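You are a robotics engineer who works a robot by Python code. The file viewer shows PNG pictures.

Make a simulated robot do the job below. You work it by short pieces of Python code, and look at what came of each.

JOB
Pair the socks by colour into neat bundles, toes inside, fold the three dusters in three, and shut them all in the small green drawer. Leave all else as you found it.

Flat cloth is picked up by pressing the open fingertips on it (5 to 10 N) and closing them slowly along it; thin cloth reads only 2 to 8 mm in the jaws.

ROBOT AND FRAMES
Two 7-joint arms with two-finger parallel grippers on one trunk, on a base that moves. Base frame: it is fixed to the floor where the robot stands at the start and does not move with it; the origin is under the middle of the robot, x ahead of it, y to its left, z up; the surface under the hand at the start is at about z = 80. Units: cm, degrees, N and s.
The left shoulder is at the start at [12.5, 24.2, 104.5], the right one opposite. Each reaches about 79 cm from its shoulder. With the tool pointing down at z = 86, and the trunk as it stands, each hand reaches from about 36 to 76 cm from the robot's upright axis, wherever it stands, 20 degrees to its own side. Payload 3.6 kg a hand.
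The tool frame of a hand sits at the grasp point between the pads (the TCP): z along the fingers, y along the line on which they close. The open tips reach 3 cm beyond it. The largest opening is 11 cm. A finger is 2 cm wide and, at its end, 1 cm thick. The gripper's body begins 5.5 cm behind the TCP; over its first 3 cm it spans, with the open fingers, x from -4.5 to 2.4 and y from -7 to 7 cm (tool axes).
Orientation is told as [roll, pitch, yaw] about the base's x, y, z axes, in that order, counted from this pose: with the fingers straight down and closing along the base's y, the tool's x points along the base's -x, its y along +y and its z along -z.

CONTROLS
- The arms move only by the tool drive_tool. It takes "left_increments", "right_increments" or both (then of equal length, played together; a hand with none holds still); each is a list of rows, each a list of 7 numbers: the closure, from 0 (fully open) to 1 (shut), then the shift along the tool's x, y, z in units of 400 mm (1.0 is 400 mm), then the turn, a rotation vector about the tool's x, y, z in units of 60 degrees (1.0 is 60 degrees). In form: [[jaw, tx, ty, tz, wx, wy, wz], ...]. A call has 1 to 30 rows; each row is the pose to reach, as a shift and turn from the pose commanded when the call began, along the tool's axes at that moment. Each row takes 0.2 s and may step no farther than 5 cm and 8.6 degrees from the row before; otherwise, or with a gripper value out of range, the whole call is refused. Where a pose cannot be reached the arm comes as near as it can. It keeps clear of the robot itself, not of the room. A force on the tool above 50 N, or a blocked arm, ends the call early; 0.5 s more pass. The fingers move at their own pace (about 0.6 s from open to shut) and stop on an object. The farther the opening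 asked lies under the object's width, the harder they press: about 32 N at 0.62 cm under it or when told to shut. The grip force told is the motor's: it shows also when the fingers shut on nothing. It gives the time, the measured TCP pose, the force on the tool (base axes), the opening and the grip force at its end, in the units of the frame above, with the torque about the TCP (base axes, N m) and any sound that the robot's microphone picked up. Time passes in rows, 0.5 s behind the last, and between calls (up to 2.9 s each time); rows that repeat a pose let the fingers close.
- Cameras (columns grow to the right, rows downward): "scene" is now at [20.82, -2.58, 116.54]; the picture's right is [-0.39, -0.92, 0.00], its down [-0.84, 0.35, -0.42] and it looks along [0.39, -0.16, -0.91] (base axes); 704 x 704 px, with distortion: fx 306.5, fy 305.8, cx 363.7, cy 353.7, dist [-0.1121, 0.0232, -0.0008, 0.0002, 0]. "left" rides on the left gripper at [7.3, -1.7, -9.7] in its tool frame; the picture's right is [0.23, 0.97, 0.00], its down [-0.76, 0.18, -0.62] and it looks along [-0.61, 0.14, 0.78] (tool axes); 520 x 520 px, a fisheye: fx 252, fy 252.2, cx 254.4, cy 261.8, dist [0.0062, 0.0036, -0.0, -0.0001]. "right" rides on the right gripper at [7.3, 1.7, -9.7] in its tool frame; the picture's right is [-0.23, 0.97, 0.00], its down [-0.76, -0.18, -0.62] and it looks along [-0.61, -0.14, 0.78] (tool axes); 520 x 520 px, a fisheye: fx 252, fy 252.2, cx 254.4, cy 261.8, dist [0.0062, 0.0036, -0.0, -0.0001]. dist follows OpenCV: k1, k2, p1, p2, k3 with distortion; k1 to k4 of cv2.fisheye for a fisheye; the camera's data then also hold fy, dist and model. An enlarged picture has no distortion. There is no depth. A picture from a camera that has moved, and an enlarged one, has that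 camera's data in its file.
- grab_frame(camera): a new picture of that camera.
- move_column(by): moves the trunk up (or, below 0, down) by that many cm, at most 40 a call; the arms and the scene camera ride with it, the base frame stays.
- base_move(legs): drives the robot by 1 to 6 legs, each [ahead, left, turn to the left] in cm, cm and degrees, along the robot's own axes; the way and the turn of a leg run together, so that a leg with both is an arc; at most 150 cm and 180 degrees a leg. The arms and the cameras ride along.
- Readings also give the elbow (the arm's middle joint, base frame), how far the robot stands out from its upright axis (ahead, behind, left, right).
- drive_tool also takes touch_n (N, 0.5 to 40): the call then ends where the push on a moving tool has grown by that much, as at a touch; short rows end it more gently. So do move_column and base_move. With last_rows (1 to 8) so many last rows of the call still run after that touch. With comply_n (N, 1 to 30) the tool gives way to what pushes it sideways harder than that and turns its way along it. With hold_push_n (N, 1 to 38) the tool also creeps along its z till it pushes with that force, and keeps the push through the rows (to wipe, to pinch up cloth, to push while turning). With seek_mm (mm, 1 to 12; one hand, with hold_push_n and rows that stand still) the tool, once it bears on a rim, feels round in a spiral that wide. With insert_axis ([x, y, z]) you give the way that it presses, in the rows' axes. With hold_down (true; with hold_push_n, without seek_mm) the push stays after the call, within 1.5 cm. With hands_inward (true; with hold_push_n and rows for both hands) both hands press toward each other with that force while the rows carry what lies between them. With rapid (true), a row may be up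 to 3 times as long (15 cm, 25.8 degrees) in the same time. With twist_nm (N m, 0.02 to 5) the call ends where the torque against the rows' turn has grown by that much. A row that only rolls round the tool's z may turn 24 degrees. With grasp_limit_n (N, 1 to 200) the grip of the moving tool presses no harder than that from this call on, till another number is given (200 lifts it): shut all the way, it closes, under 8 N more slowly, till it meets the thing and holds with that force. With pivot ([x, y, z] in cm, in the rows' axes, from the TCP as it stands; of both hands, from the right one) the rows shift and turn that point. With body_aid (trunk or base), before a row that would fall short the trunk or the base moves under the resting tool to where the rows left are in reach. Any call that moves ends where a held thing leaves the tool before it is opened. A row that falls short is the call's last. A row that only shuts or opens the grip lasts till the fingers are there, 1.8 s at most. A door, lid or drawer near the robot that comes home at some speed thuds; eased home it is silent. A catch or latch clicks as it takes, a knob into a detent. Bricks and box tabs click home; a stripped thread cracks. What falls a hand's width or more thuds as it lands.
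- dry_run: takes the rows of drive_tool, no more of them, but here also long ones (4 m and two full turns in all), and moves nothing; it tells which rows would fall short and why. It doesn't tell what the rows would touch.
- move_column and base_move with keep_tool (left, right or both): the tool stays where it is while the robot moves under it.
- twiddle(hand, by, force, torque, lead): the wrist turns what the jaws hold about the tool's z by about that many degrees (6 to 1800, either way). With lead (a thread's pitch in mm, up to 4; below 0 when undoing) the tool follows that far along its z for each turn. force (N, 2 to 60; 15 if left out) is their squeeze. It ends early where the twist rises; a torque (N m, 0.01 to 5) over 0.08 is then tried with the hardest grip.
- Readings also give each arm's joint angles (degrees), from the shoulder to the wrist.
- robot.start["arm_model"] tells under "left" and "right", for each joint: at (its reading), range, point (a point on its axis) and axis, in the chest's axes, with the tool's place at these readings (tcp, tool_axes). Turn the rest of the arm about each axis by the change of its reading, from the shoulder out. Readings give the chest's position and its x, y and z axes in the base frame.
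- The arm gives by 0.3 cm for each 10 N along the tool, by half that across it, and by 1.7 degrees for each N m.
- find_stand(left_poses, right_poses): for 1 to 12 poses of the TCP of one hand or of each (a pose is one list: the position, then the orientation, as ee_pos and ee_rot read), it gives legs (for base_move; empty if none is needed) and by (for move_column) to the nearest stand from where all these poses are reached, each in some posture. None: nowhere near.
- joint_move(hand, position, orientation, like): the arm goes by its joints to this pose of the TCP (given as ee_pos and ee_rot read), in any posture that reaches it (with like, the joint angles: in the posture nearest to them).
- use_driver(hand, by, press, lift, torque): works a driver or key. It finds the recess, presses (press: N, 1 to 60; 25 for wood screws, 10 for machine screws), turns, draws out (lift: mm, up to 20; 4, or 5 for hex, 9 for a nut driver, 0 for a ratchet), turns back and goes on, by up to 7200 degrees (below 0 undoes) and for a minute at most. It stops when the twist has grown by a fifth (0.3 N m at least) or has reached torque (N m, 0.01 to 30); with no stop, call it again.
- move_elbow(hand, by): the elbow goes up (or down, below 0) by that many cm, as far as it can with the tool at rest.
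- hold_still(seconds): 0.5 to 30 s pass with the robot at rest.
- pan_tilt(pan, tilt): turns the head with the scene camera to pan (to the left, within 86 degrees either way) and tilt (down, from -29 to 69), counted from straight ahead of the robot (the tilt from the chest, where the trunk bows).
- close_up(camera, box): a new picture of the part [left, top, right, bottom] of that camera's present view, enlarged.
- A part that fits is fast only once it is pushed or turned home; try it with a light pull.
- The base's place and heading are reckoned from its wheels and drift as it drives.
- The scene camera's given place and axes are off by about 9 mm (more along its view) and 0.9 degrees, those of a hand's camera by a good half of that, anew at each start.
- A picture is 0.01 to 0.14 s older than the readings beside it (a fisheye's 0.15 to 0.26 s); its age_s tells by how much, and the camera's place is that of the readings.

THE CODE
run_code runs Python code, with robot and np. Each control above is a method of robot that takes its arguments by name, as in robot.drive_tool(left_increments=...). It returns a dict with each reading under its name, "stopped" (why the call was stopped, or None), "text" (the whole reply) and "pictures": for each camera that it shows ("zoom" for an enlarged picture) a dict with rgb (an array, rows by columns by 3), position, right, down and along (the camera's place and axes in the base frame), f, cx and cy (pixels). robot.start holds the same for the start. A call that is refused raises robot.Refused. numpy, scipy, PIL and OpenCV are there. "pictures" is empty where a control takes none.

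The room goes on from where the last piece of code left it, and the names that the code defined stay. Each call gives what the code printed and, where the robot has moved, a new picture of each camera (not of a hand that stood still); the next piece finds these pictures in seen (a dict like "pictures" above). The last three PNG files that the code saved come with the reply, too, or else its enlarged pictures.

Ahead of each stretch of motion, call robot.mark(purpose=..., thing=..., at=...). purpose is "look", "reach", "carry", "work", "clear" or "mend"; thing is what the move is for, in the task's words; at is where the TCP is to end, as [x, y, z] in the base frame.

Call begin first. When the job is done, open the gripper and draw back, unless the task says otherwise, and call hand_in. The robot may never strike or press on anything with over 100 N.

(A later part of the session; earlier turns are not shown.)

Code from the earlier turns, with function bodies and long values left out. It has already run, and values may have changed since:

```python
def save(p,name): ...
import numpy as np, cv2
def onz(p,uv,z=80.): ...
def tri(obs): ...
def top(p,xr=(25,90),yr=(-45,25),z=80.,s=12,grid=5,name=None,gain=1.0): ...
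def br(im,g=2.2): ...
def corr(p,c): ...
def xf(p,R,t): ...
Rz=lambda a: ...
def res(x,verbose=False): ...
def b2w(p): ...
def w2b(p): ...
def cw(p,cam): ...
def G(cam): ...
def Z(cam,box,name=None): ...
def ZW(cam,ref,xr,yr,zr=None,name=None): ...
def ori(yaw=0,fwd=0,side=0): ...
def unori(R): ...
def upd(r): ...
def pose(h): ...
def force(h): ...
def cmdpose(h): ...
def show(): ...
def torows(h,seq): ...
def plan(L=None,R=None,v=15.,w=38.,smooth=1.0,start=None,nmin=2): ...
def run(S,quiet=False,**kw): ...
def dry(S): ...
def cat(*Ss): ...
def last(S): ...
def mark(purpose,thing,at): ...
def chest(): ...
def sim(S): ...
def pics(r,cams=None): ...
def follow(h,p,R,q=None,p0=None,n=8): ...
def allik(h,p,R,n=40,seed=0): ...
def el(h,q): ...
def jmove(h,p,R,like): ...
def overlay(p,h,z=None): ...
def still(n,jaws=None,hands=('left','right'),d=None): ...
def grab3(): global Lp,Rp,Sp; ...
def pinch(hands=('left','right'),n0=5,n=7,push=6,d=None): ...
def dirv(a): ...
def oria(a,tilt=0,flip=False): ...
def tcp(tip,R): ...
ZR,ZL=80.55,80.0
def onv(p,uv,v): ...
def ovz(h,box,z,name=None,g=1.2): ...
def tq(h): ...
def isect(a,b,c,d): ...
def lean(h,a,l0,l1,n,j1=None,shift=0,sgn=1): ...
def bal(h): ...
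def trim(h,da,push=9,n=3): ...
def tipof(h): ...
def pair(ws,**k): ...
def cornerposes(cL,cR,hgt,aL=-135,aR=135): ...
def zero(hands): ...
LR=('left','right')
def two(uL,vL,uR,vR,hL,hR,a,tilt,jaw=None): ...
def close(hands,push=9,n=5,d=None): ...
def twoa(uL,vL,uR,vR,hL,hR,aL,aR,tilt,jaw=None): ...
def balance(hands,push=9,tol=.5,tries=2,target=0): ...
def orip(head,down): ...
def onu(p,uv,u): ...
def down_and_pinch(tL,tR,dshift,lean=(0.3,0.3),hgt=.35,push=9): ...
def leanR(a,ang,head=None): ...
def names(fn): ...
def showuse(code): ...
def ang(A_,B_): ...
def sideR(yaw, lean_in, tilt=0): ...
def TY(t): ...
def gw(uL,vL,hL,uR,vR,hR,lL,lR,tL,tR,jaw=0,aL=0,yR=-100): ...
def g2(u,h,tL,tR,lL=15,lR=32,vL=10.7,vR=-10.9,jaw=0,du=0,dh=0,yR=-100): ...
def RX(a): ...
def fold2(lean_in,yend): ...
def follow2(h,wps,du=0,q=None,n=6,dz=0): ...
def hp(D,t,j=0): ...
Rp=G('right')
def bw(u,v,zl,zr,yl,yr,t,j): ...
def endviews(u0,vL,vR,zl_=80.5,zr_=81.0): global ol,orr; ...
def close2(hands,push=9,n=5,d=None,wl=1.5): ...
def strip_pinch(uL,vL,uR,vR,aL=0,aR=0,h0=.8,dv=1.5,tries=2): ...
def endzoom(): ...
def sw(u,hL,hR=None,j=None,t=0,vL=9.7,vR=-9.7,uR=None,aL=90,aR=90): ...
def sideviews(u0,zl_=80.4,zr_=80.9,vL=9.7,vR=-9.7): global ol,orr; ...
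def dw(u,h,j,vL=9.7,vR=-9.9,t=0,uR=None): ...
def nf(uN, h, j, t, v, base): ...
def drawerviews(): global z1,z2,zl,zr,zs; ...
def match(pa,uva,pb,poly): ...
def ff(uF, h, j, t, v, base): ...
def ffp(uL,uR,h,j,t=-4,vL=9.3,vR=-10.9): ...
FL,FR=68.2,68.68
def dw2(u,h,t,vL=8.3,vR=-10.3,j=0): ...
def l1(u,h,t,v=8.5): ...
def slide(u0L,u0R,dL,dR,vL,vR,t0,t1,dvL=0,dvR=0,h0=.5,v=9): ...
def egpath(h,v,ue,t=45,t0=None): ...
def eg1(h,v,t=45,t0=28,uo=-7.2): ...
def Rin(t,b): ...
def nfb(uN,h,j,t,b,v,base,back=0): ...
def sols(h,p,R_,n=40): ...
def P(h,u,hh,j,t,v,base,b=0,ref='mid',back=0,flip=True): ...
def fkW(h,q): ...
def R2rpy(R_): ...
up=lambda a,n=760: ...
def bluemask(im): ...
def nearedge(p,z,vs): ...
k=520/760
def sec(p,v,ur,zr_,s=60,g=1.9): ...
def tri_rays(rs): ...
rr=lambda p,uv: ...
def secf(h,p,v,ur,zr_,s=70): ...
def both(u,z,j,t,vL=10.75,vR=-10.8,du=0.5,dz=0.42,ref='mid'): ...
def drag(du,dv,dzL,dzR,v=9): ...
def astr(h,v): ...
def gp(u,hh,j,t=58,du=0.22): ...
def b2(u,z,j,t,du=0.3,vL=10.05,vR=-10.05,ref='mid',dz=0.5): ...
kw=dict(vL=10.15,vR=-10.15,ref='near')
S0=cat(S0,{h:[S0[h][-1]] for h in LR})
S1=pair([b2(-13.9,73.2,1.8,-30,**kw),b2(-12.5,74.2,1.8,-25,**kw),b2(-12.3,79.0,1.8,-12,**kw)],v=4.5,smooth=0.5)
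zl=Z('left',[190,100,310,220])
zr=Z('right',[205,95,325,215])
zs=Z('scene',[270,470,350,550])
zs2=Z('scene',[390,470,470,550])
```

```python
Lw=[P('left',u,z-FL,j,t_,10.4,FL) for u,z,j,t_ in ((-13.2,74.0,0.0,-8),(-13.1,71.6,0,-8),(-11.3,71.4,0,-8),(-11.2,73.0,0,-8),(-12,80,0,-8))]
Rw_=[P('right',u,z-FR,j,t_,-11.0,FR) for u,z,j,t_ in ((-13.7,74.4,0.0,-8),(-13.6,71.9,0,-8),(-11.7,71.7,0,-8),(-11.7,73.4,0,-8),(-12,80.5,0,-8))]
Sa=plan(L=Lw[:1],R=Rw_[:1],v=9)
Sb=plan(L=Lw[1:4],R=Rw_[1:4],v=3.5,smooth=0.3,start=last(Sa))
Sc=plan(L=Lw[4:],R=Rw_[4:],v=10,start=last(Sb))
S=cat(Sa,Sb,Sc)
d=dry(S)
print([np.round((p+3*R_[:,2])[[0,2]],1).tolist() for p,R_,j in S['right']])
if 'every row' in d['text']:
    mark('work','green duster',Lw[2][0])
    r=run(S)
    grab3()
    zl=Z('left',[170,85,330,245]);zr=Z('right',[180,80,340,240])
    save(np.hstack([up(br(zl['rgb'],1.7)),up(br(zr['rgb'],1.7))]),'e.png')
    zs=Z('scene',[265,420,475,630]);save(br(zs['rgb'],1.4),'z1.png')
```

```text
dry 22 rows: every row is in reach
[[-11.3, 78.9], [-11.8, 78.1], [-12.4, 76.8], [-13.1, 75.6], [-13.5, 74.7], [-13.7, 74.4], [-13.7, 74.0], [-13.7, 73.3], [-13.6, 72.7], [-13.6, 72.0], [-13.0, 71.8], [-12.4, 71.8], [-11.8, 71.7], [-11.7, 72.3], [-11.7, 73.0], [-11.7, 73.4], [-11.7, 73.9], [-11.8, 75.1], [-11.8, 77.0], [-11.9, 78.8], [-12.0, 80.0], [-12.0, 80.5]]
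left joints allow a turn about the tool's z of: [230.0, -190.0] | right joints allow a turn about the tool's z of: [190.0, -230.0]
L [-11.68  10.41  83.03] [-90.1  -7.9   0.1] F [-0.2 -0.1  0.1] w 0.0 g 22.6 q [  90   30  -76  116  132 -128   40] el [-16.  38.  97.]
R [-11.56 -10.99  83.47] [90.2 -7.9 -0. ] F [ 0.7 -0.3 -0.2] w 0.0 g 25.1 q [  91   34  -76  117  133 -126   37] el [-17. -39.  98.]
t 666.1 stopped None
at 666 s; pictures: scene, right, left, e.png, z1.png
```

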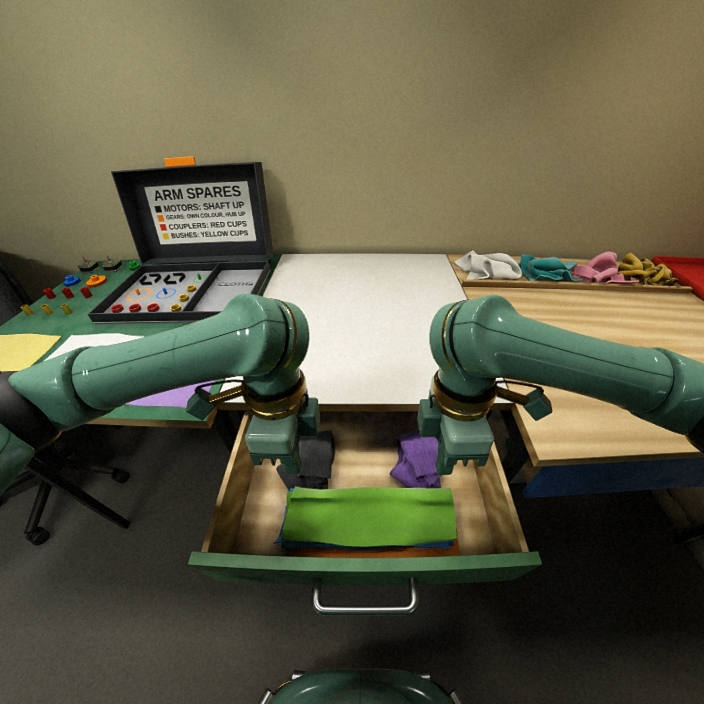

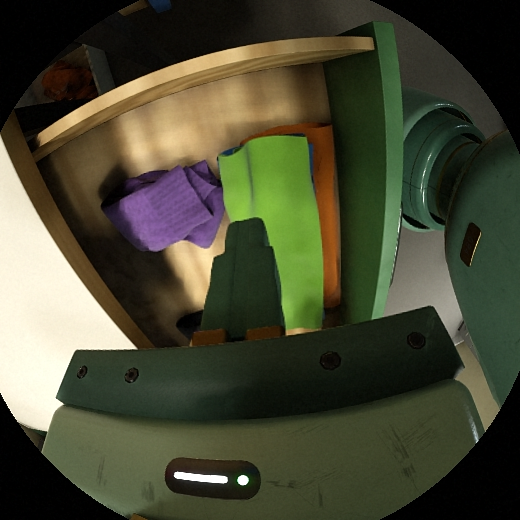

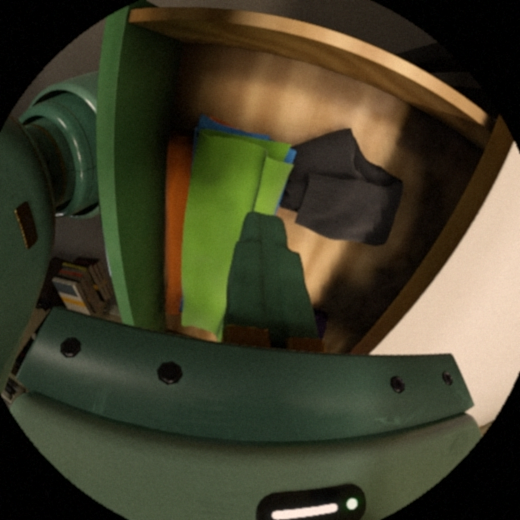

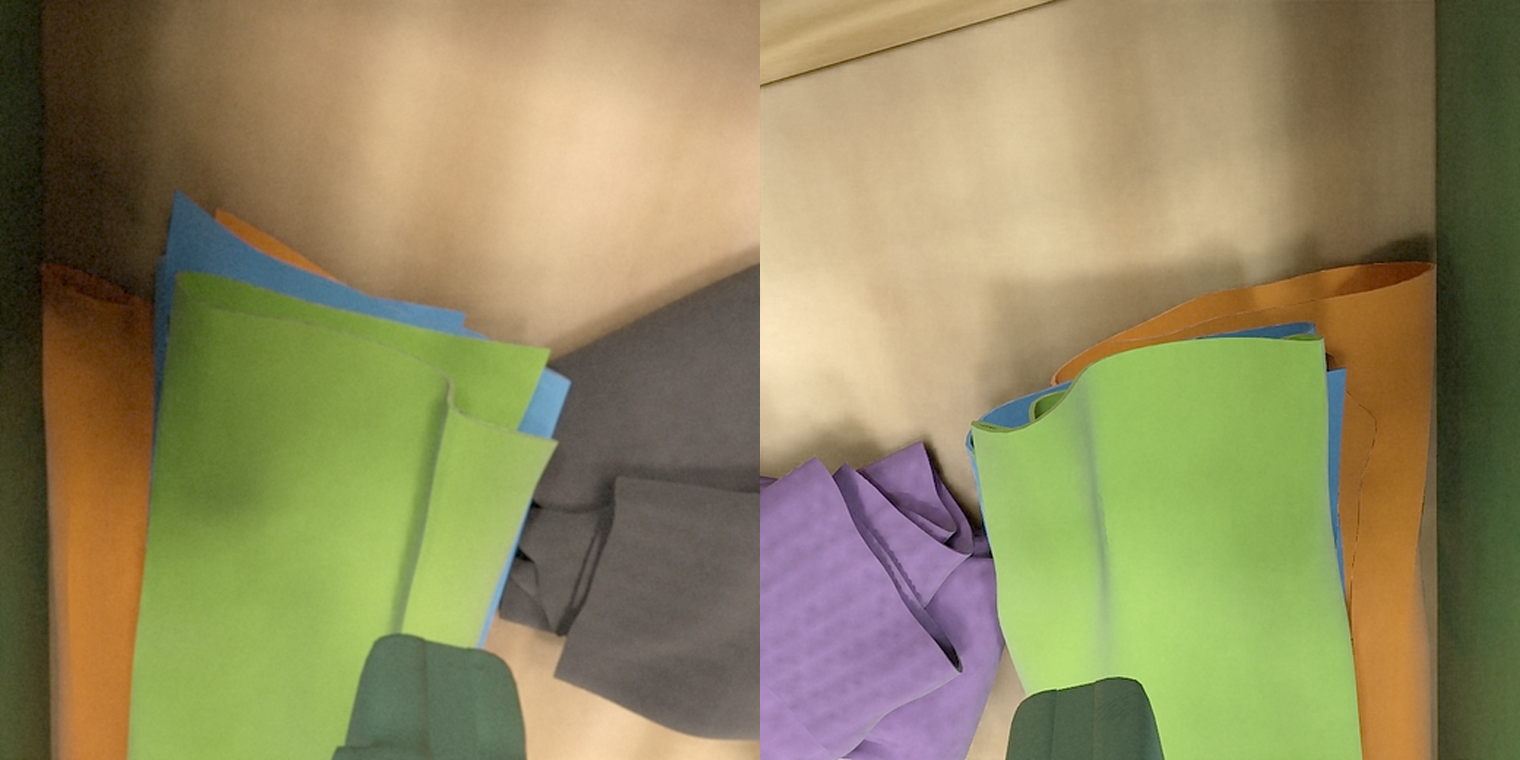

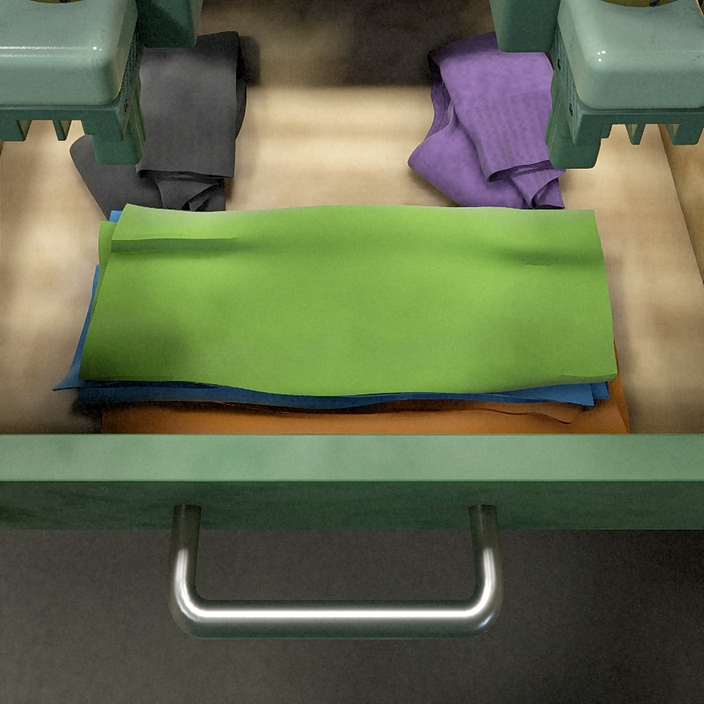

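```python
zl=Z('left',[275,115,415,255]);zr=Z('right',[95,135,235,275])
save(np.hstack([up(br(zl['rgb'],2.4)),up(br(zr['rgb'],1.8))]),'e.png')
zs=Z('scene',[272,422,352,502]);zs2=Z('scene',[378,422,458,502])
save(np.hstack([br(zs['rgb'],2.2),br(zs2['rgb'],1.6)]),'z1.png')
z3=Z('scene',[180,520,550,700]);save(br(z3['rgb'],1.4),'z3.png')
```

```text
at 666 s; pictures: e.png, z1.png, z3.png
```

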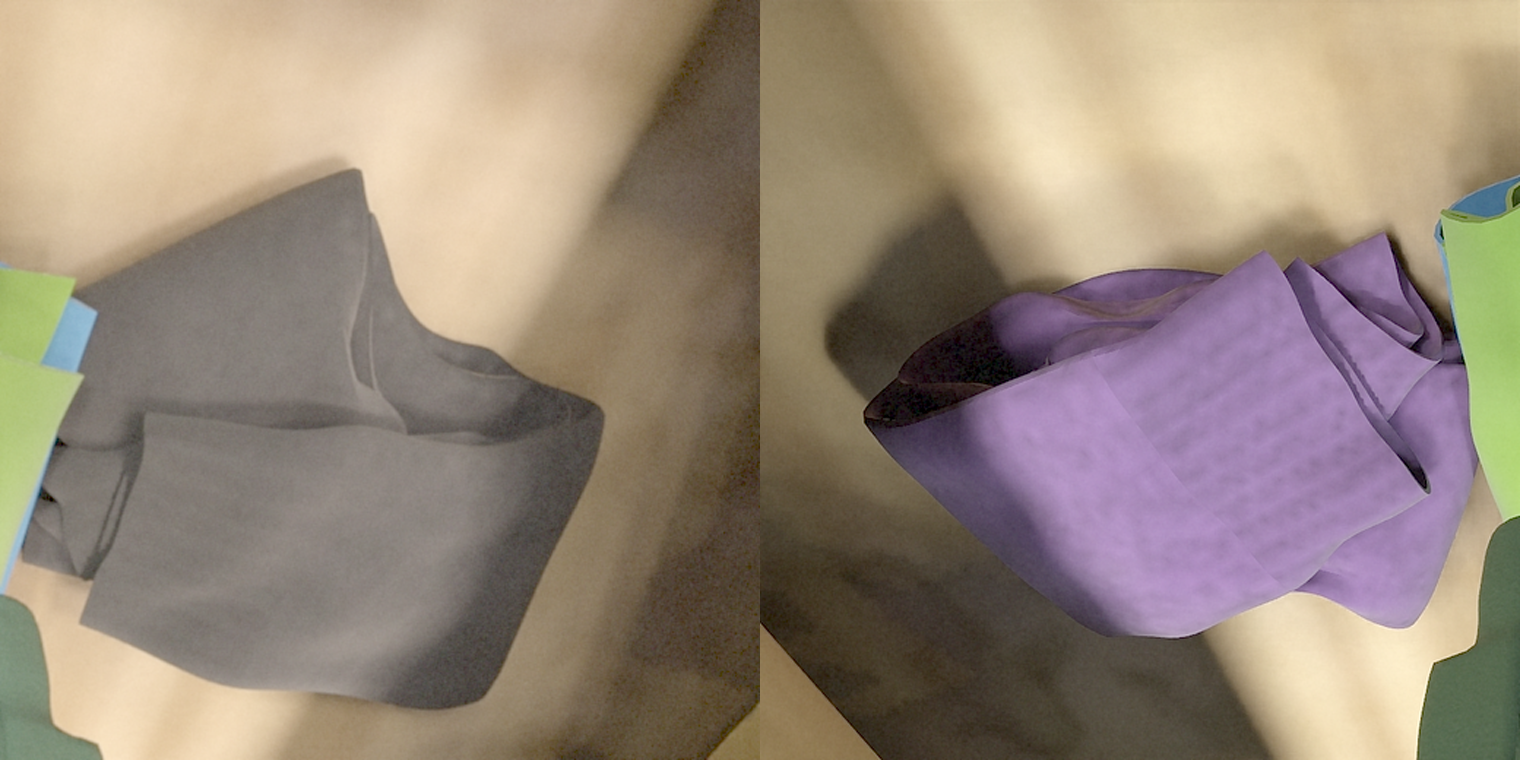

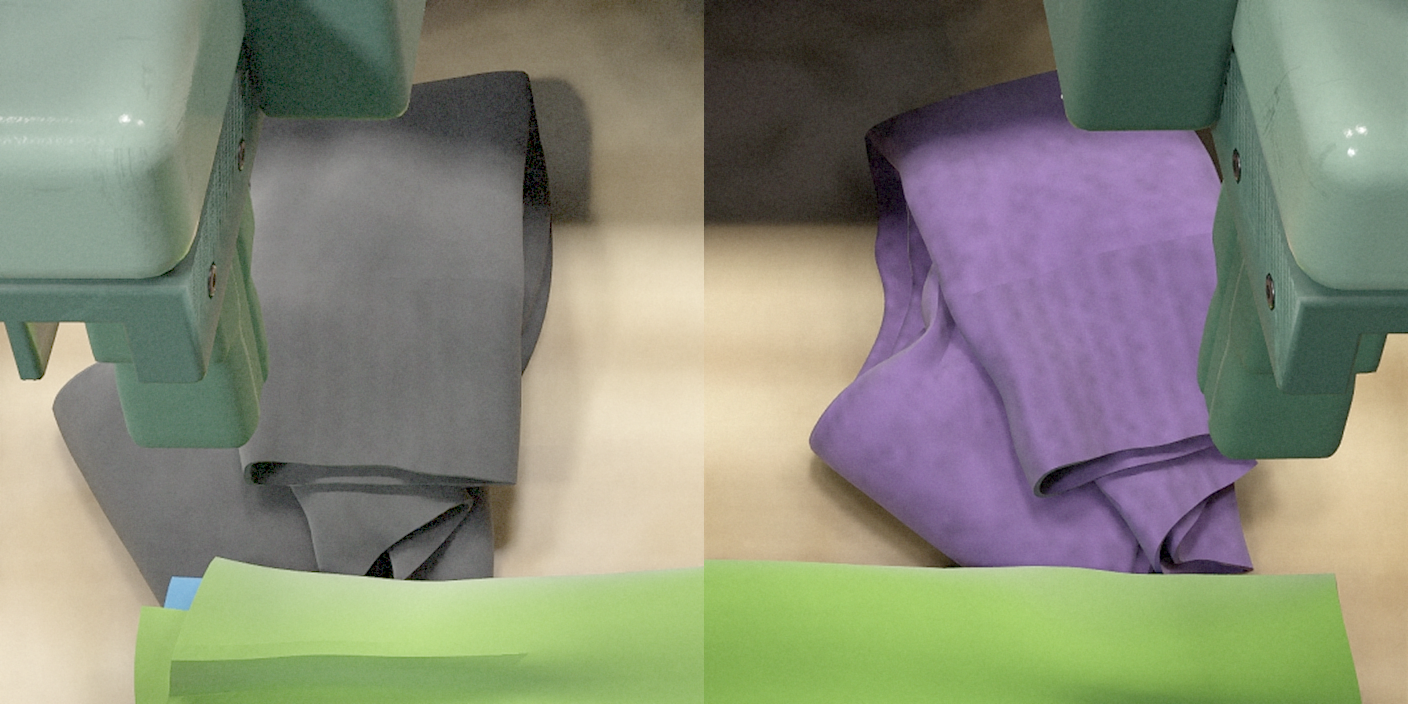

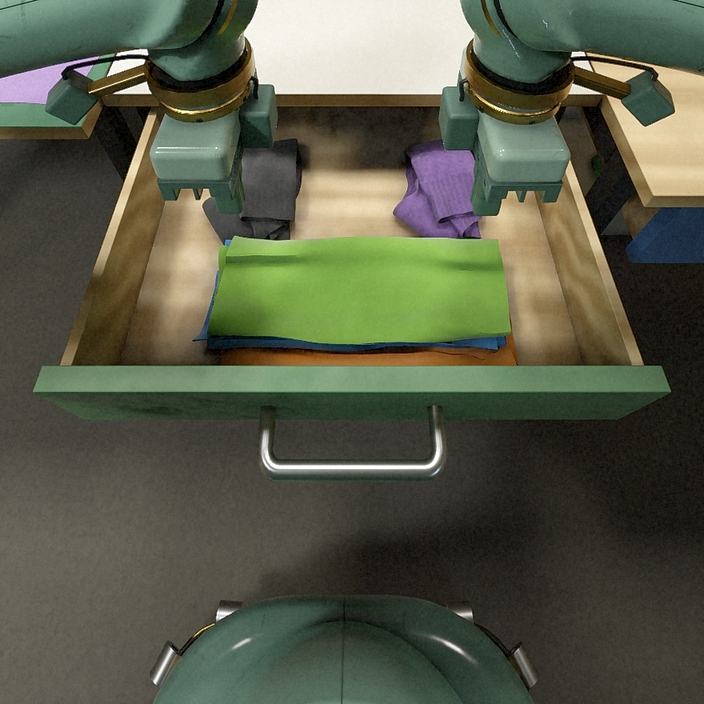

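```python
mark('reach','small green drawer',pose('right')[0]+np.array([-8,0,0]))
r=robot.base_move(legs=[[-8,0,0]]);upd(r);show();print([l for l in r['text'].split('\n') if 'base' in l])
print(cmdpose('right')[0],cmdpose('left')[0],chest()[0])
Lw=[P('left',-20.5,5,3,0,16,ZL),P('left',-20.5,8,5,3,23,ZL),P('left',-20.5,8.5,6,3,25,ZL)]
Rw_=[P('right',-23,2.5,0,2,-7,ZR),P('right',-27.3,0.5,0,9,-1.5,ZR),P('right',-26.7,-5.2,0,11,-0.3,ZR)]
S=plan(L=Lw,R=Rw_,v=10,smooth=0.7);d=dry(S)
print([np.round((p+3*R_[:,2]),1).tolist() for p,R_,j in S['right']])
S2=plan(R=[P('right',-12,-5.3,0,28,-0.3,ZR),P('right',-0.4,-5.5,0,45,-0.3,ZR)],start={'right':last(S)['right']},v=12)
d=dry({'right':S['right']+S2['right'],'left':S['left']+[S['left'][-1]]*len(S2['right'])})
```

```text
L [-19.68  10.46  82.92] [-90.1  -7.9   0.1] F [-0.2  0.4  0.5] w 0.0 g 22.8 q [  90   30  -76  116  132 -128   40] el [-24.  38.  97.]
R [-19.64 -10.96  83.43] [90.2 -8.  -0. ] F [ 0.8 -0.6 -0.1] w 0.0 g 25.0 q [  91   34  -76  117  133 -126   37] el [-25. -39.  98.]
t 667.6 stopped None
[]
[-19.64 -10.96  83.43] [-19.68  10.46  82.92] [-52.93   0.7  105.15]
dry 12 rows: every row is in reach
[[-20.3, -10.6, 80.7], [-21.1, -9.6, 81.3], [-21.8, -8.6, 82.0], [-22.6, -7.5, 82.7], [-23.6, -6.3, 82.8], [-24.7, -4.9, 82.3], [-25.8, -3.4, 81.7], [-26.8, -2.1, 81.1], [-27.2, -1.2, 79.8], [-27.0, -0.8, 77.9], [-26.8, -0.5, 76.1], [-26.7, -0.3, 75.4]]
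dry 25 rows: every row is in reach
at 668 s; pictures: scene, right, left
```

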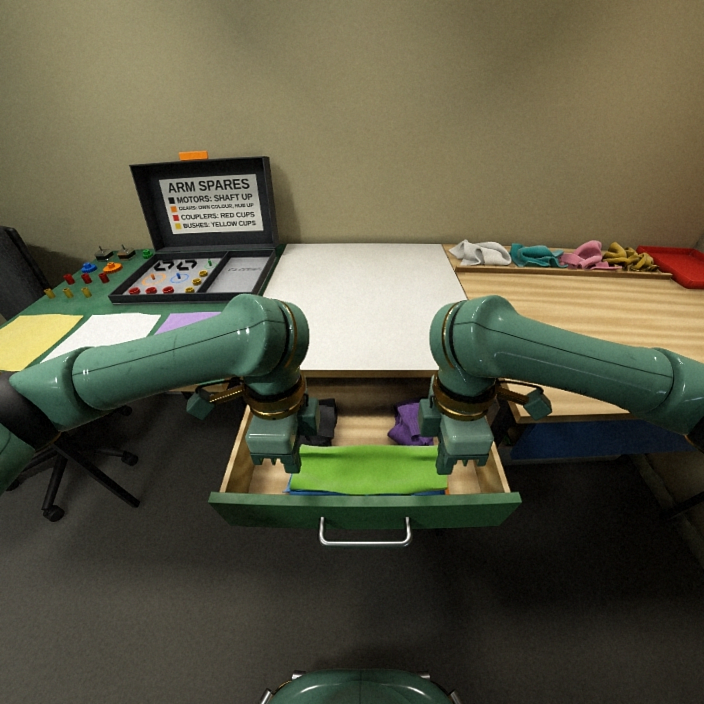

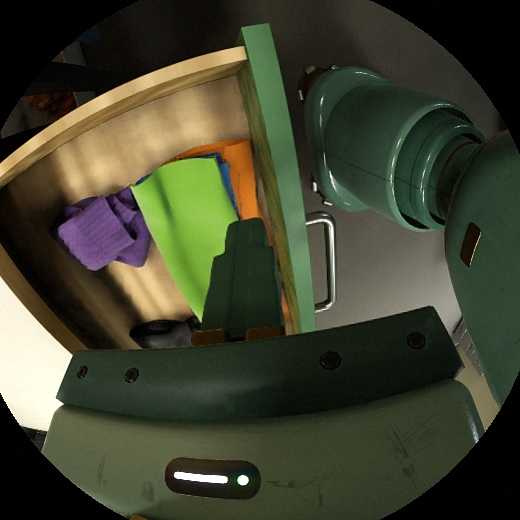

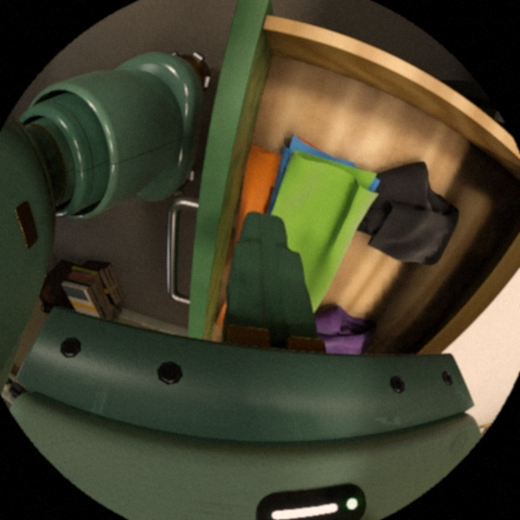

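```python
mark('reach','small green drawer',Rw_[-1][0])
r=run(S)
grab3()
print(onz(Rp,np.array([[235,150]]),77.95))
top(Rp,(-33,-17),(-12,8),77.95,s=35,grid=1,name='top.png',gain=1.3)
```

```text
left joints allow a turn about the tool's z of: [220.0, -160.0] | right joints allow a turn about the tool's z of: [110.0, -250.0]
L [-20.74  24.95  91.56] [-90.1   2.9  -0.1] F [0.  0.  0.7] w 5.9 g 0.1 q [  97   60  -66  132  142 -131   29] el [-33.  50. 103.]
R [-27.31  -0.26  78.24] [89.8 10.8 -0.1] F [ 0.6 -0.4  0. ] w 0.0 g 24.8 q [  89   13  -92  128  106 -125   67] el [-22. -28.  95.]
t 670.3 stopped None
[-28.23  -5.63  77.95]
at 670 s; pictures: scene, right, left, top.png
```

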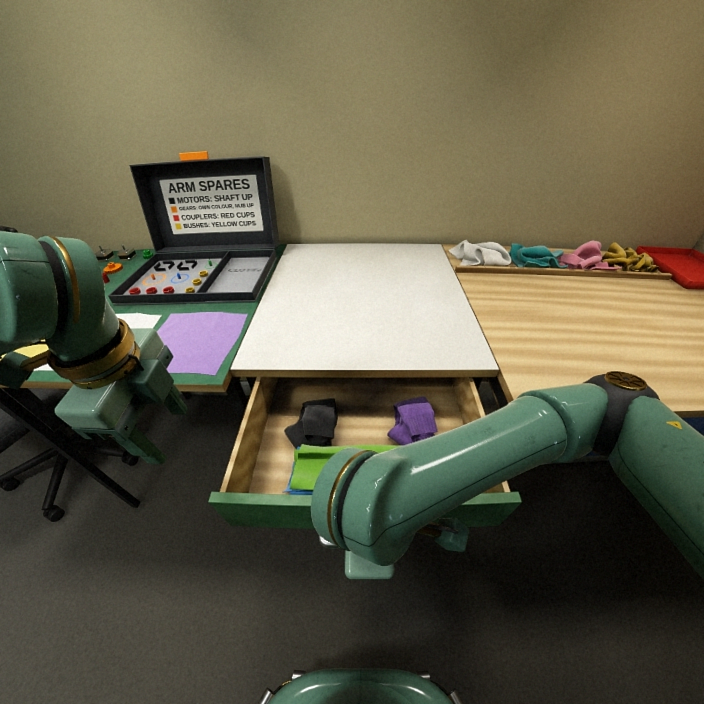

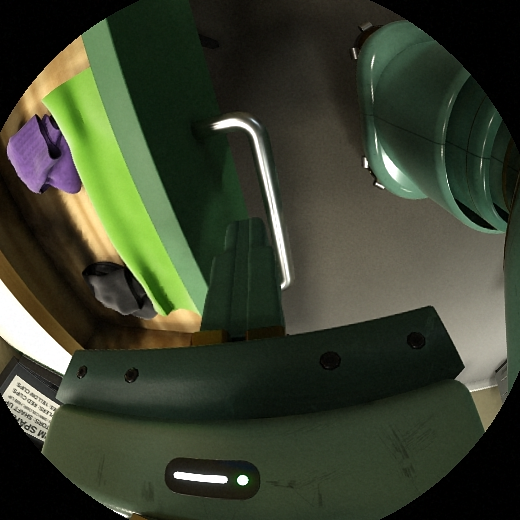

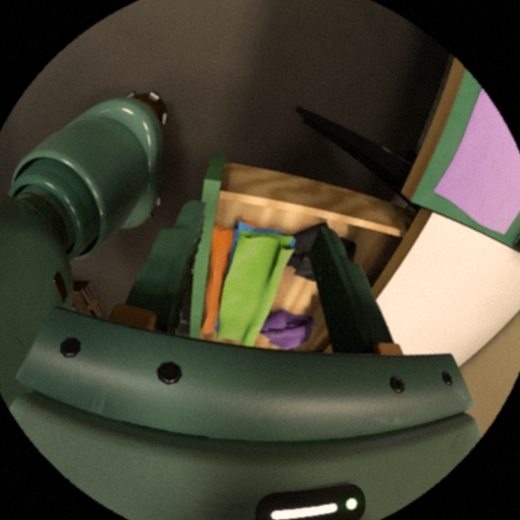

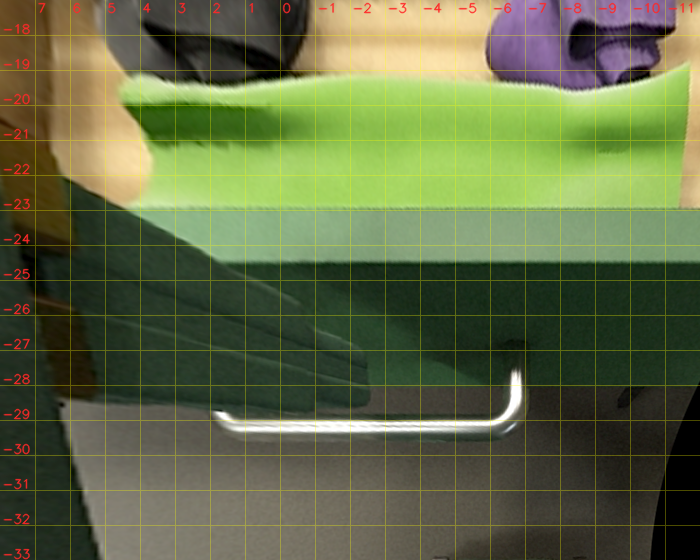

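```python
S=plan(R=[P('right',-24.5,-5.2,0,14,-0.3,ZR),P('right',-13,-5.3,0,30,-0.3,ZR),P('right',-3.4,-5.5,0,44,-0.3,ZR)],v=7)
d=dry(S);print(len(S['right']),[round(float((p+3*R_[:,2])[0]),1) for p,R_,j in S['right']])
if 'every row' in d['text']:
    mark('work','small green drawer',P('right',-0.3,-5.5,0,45,-0.3,ZR)[0])
    r=run(S);print(tipof('right'));print([l for l in r['text'].split('\n') if 'sound' in l.lower()])
```

```text
dry 18 rows: every row is in reach
18 [-26.3, -25.3, -23.8, -22.4, -20.9, -19.4, -17.9, -16.5, -15.0, -13.6, -12.1, -10.6, -9.2, -7.7, -6.3, -4.8, -3.8, -3.4]
right joints allow a turn about the tool's z of: [200.0, -230.0]
L [-20.81  24.9   91.61] [-90.1   3.   -0. ] F [-0.1 -0.2  0.4] w 5.9 g 0.0 q [  97   60  -66  132  142 -131   29] el [-33.  50. 103.]
R [-6.03 -0.31 77.23] [89.8 43.2 -0. ] F [-14.8  -5.8  -4.2] w 0.0 g 25.0 q [  84   15  -90  103   58 -107   33] el [-23. -29.  92.]
t 674.3 stopped None
[-3.98 -0.31 75.04]
[]
at 674 s; pictures: scene, right
```

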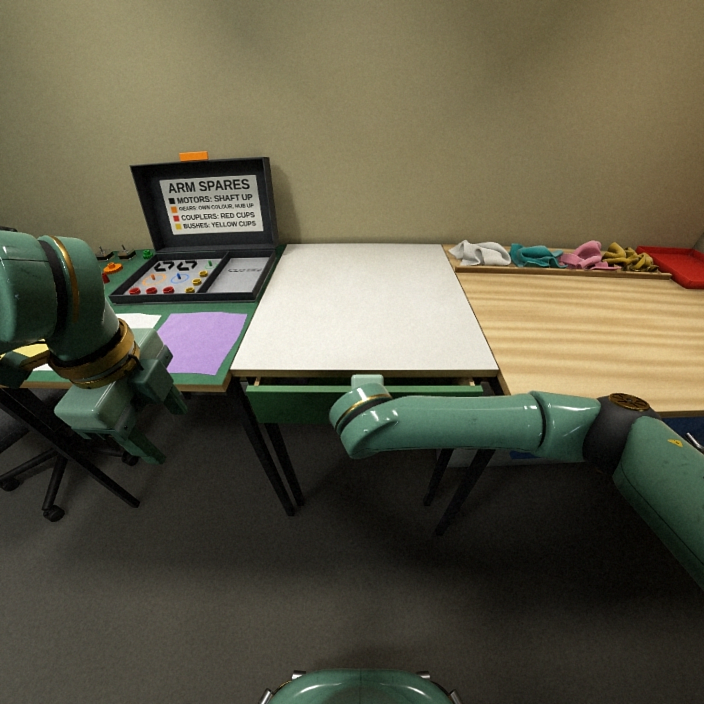

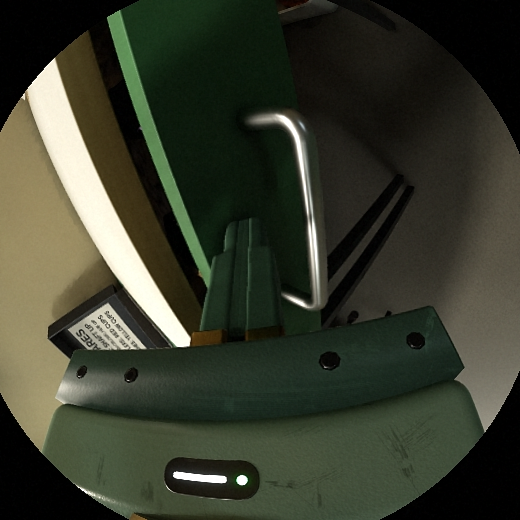

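```python
p,R_=cmdpose('right')
S={'right':[(p+np.array([0.4*(i+1),0.012*(i+1),0]),R_,0) for i in range(12)]}
r=run(S,touch_n=9);print(tipof('right'));print(r['text'][:900])
```

```text
right joints allow a turn about the tool's z of: [200.0, -220.0] | heard: thud | stopped in row 12 (right hand): the force on the tool changed by as much as was asked; the commanded pose now lies on the row's line, as far along as the tool got
L [-20.76  24.96  91.55] [-89.9   2.9  -0.1] F [0.1 0.1 0.5] w 5.9 g 0.2 q [  97   60  -66  132  142 -131   29] el [-33.  50. 103.]
R [-2.   -0.27 77.25] [89.8 42.8 -0.3] F [-5.7 -2.6  1.5] w 0.0 g 24.4 q [ 85  14 -88  94  56 -99  25] el [-22. -28.  93.]
t 677.3 stopped stopped in row 12 (right hand): the force on the tool changed by as much as was asked; the commanded pose now lies on the row's line, as far along as the tool got
[ 0.03 -0.29 75.05]
clock: 677.3
left_ee_pos: [11.51, 2.84, 91.55]
left_ee_rot: [2.9, -0.1, -79.7]
left_contact_force: [0.1, 0.1, 0.5]
left_wrist_torque: [-0.01, 0.02, 0.01]
left_grip_width: 5.9
left_grasp_force: 0.2
left_joint angles: [97.3, 59.5, -65.6, 131.7, 142.0, -131.3, 29.1]
left_elbow: [-5.1, 25.7, 102.71]
right_ee_pos: [34.46, -18.65, 77.25]
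right_ee_rot: [-42.8, 0.2, 100.1]
right_contact_force: [-5.1, -3.6, 1.5]
right_wrist_torque: [-0.03, 0.07, -0.06]
right_grip_width: 0.0
right_grasp_force: 24.4
right_joint angles: [85.4, 13.9, -88.3, 94.5, 56.5, -99.2, 24.8]
right_elbow: [19.4, -49.7, 93.21]
right joints allow a turn about the tool's z of: [200.0, -220.0]
trunk travel left (down, up): [-16.5, 59.8]
robot x, y, heading: [-26.14, -28.34, 10.2]
stands out: [64.0, 32.0, 56.0, 34.0]
chest position: [-15.92, -26.76, 105.12]
chest axes: [[0.9405, 0.1702, -0.294], [-0.178, 0.984, 0.0], [0.2893, 0.0523
at 677 s; pictures: scene, right
```

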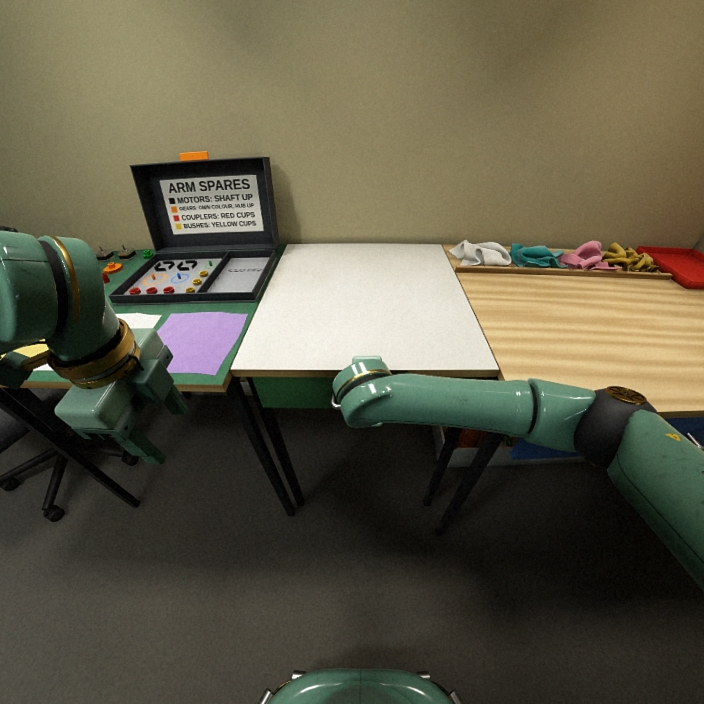

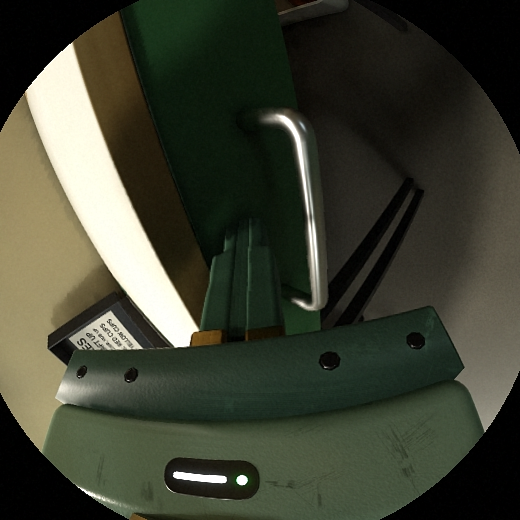

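```python
Rw_=[P('right',-6,-2.5,0.5,40,-1.5,ZR),P('right',-15,4,5,20,-13,ZR),P('right',-20,8,8,4,-24,ZR)]
p,R_=cmdpose('left')
Lw=[(p,R_,6),(p,R_,7),(p,R_,8)]
S=plan(L=Lw,R=Rw_,v=14)
d=dry(S)
if 'every row' in d['text']:
    mark('clear','small green drawer',Rw_[-1][0])
    r=run(S)
    zs=Z('scene',[215,270,515,570]);save(br(zs['rgb'],1.6),'z1.png')
    z2=Z('scene',[220,350,300,430]);z3=Z('scene',[430,350,510,430]);save(np.hstack([br(z2['rgb'],1.8),br(z3['rgb'],1.8)]),'z2.png')
    st=robot.start['pictures']['scene']['rgb'];save(np.hstack([st,G('scene')['rgb']]),'cmp.png')
```

```text
dry 15 rows: every row is in reach
left joints allow a turn about the tool's z of: [220.0, -160.0] | right joints allow a turn about the tool's z of: [160.0, -220.0]
L [-20.69  24.91  91.58] [-90.1   2.7  -0.3] F [-0.2 -0.1  0.6] w 8.1 g 0.1 q [  98   60  -66  132  142 -131   29] el [-33.  50. 103.]
R [-20.24 -24.01  91.41] [90.3  4.1  0.2] F [ 0.5 -0.4 -0.4] w 8.1 g 0.0 q [ 106   62  -76  132  137 -122   21] el [-34. -50. 105.]
t 680.9 stopped None
at 681 s; pictures: scene, right, left, z1.png, z2.png, cmp.png
```

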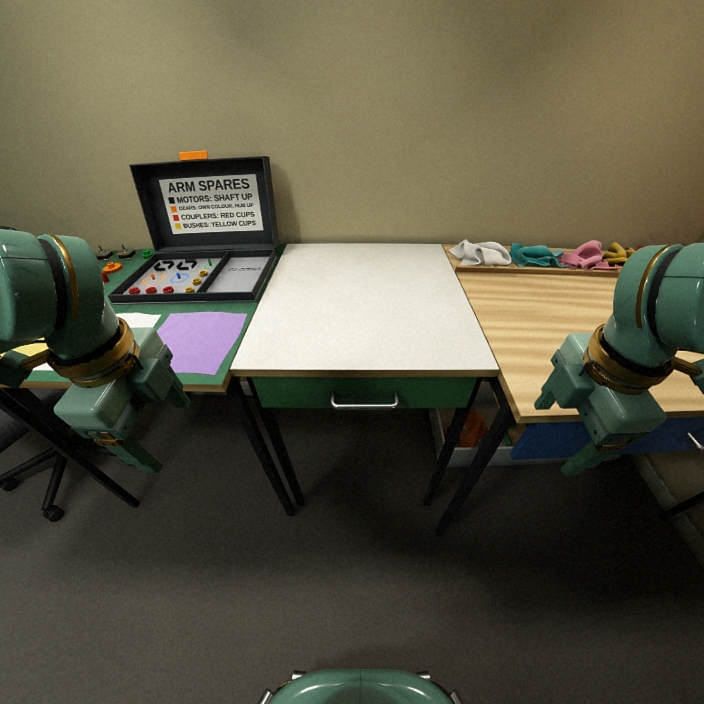

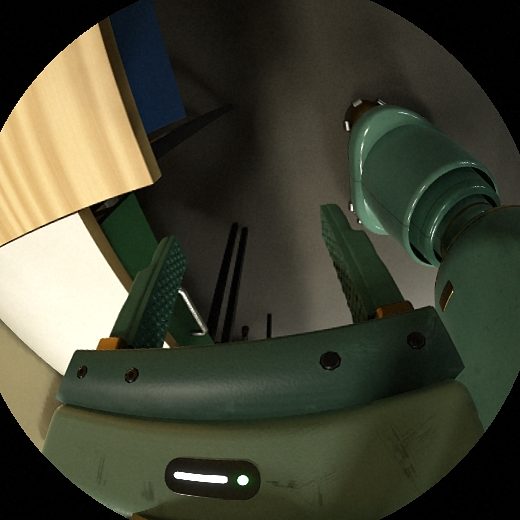

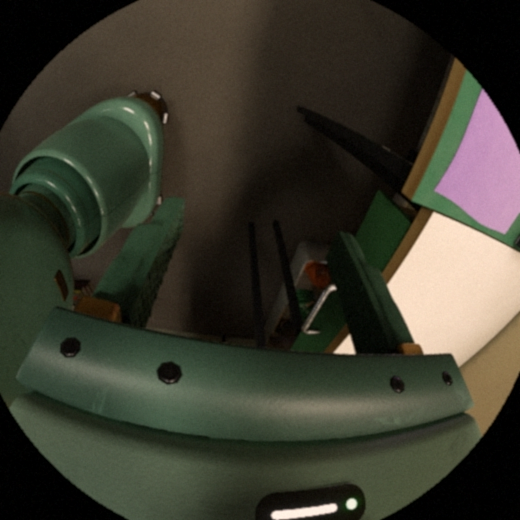

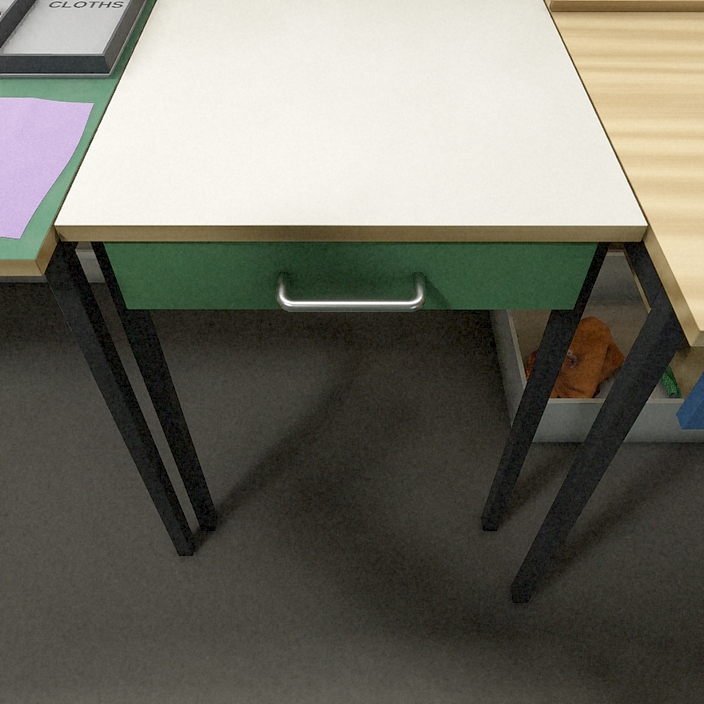

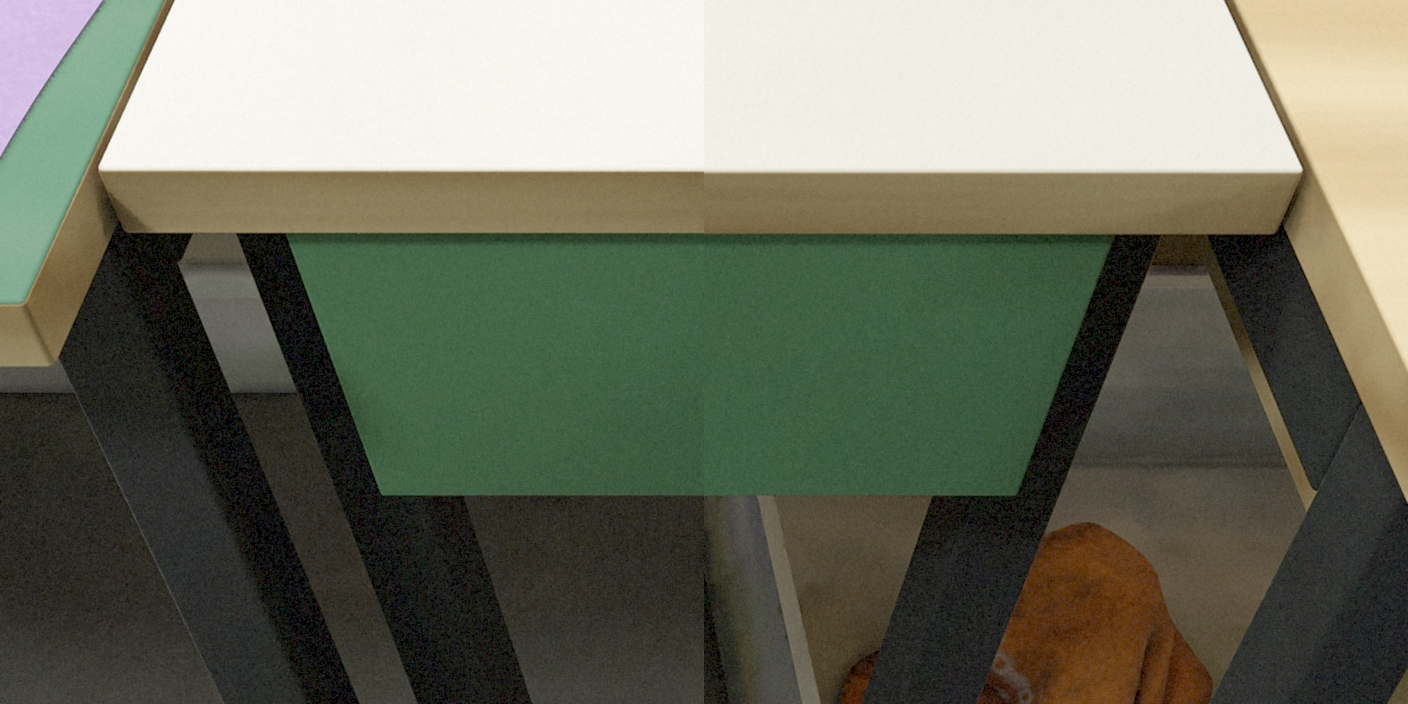

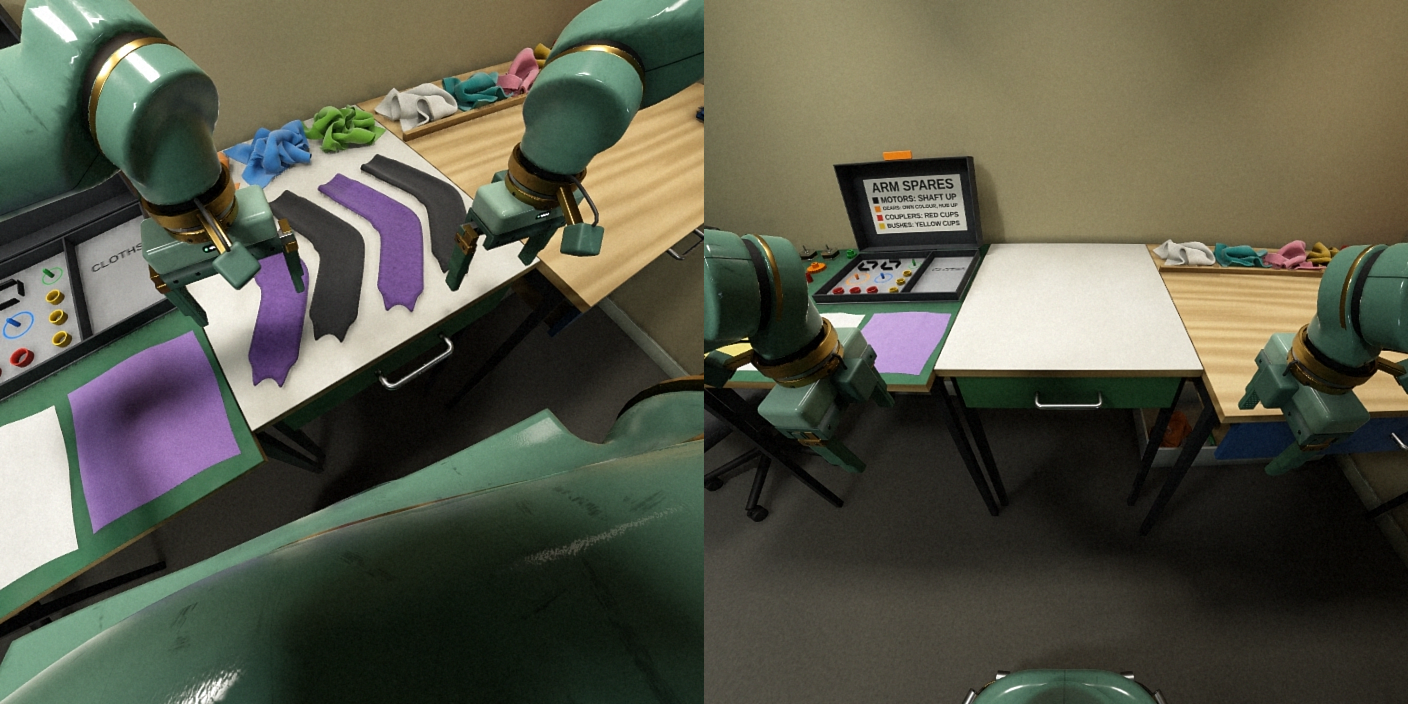

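Request:
hand_in()

```text
Handed in.
```

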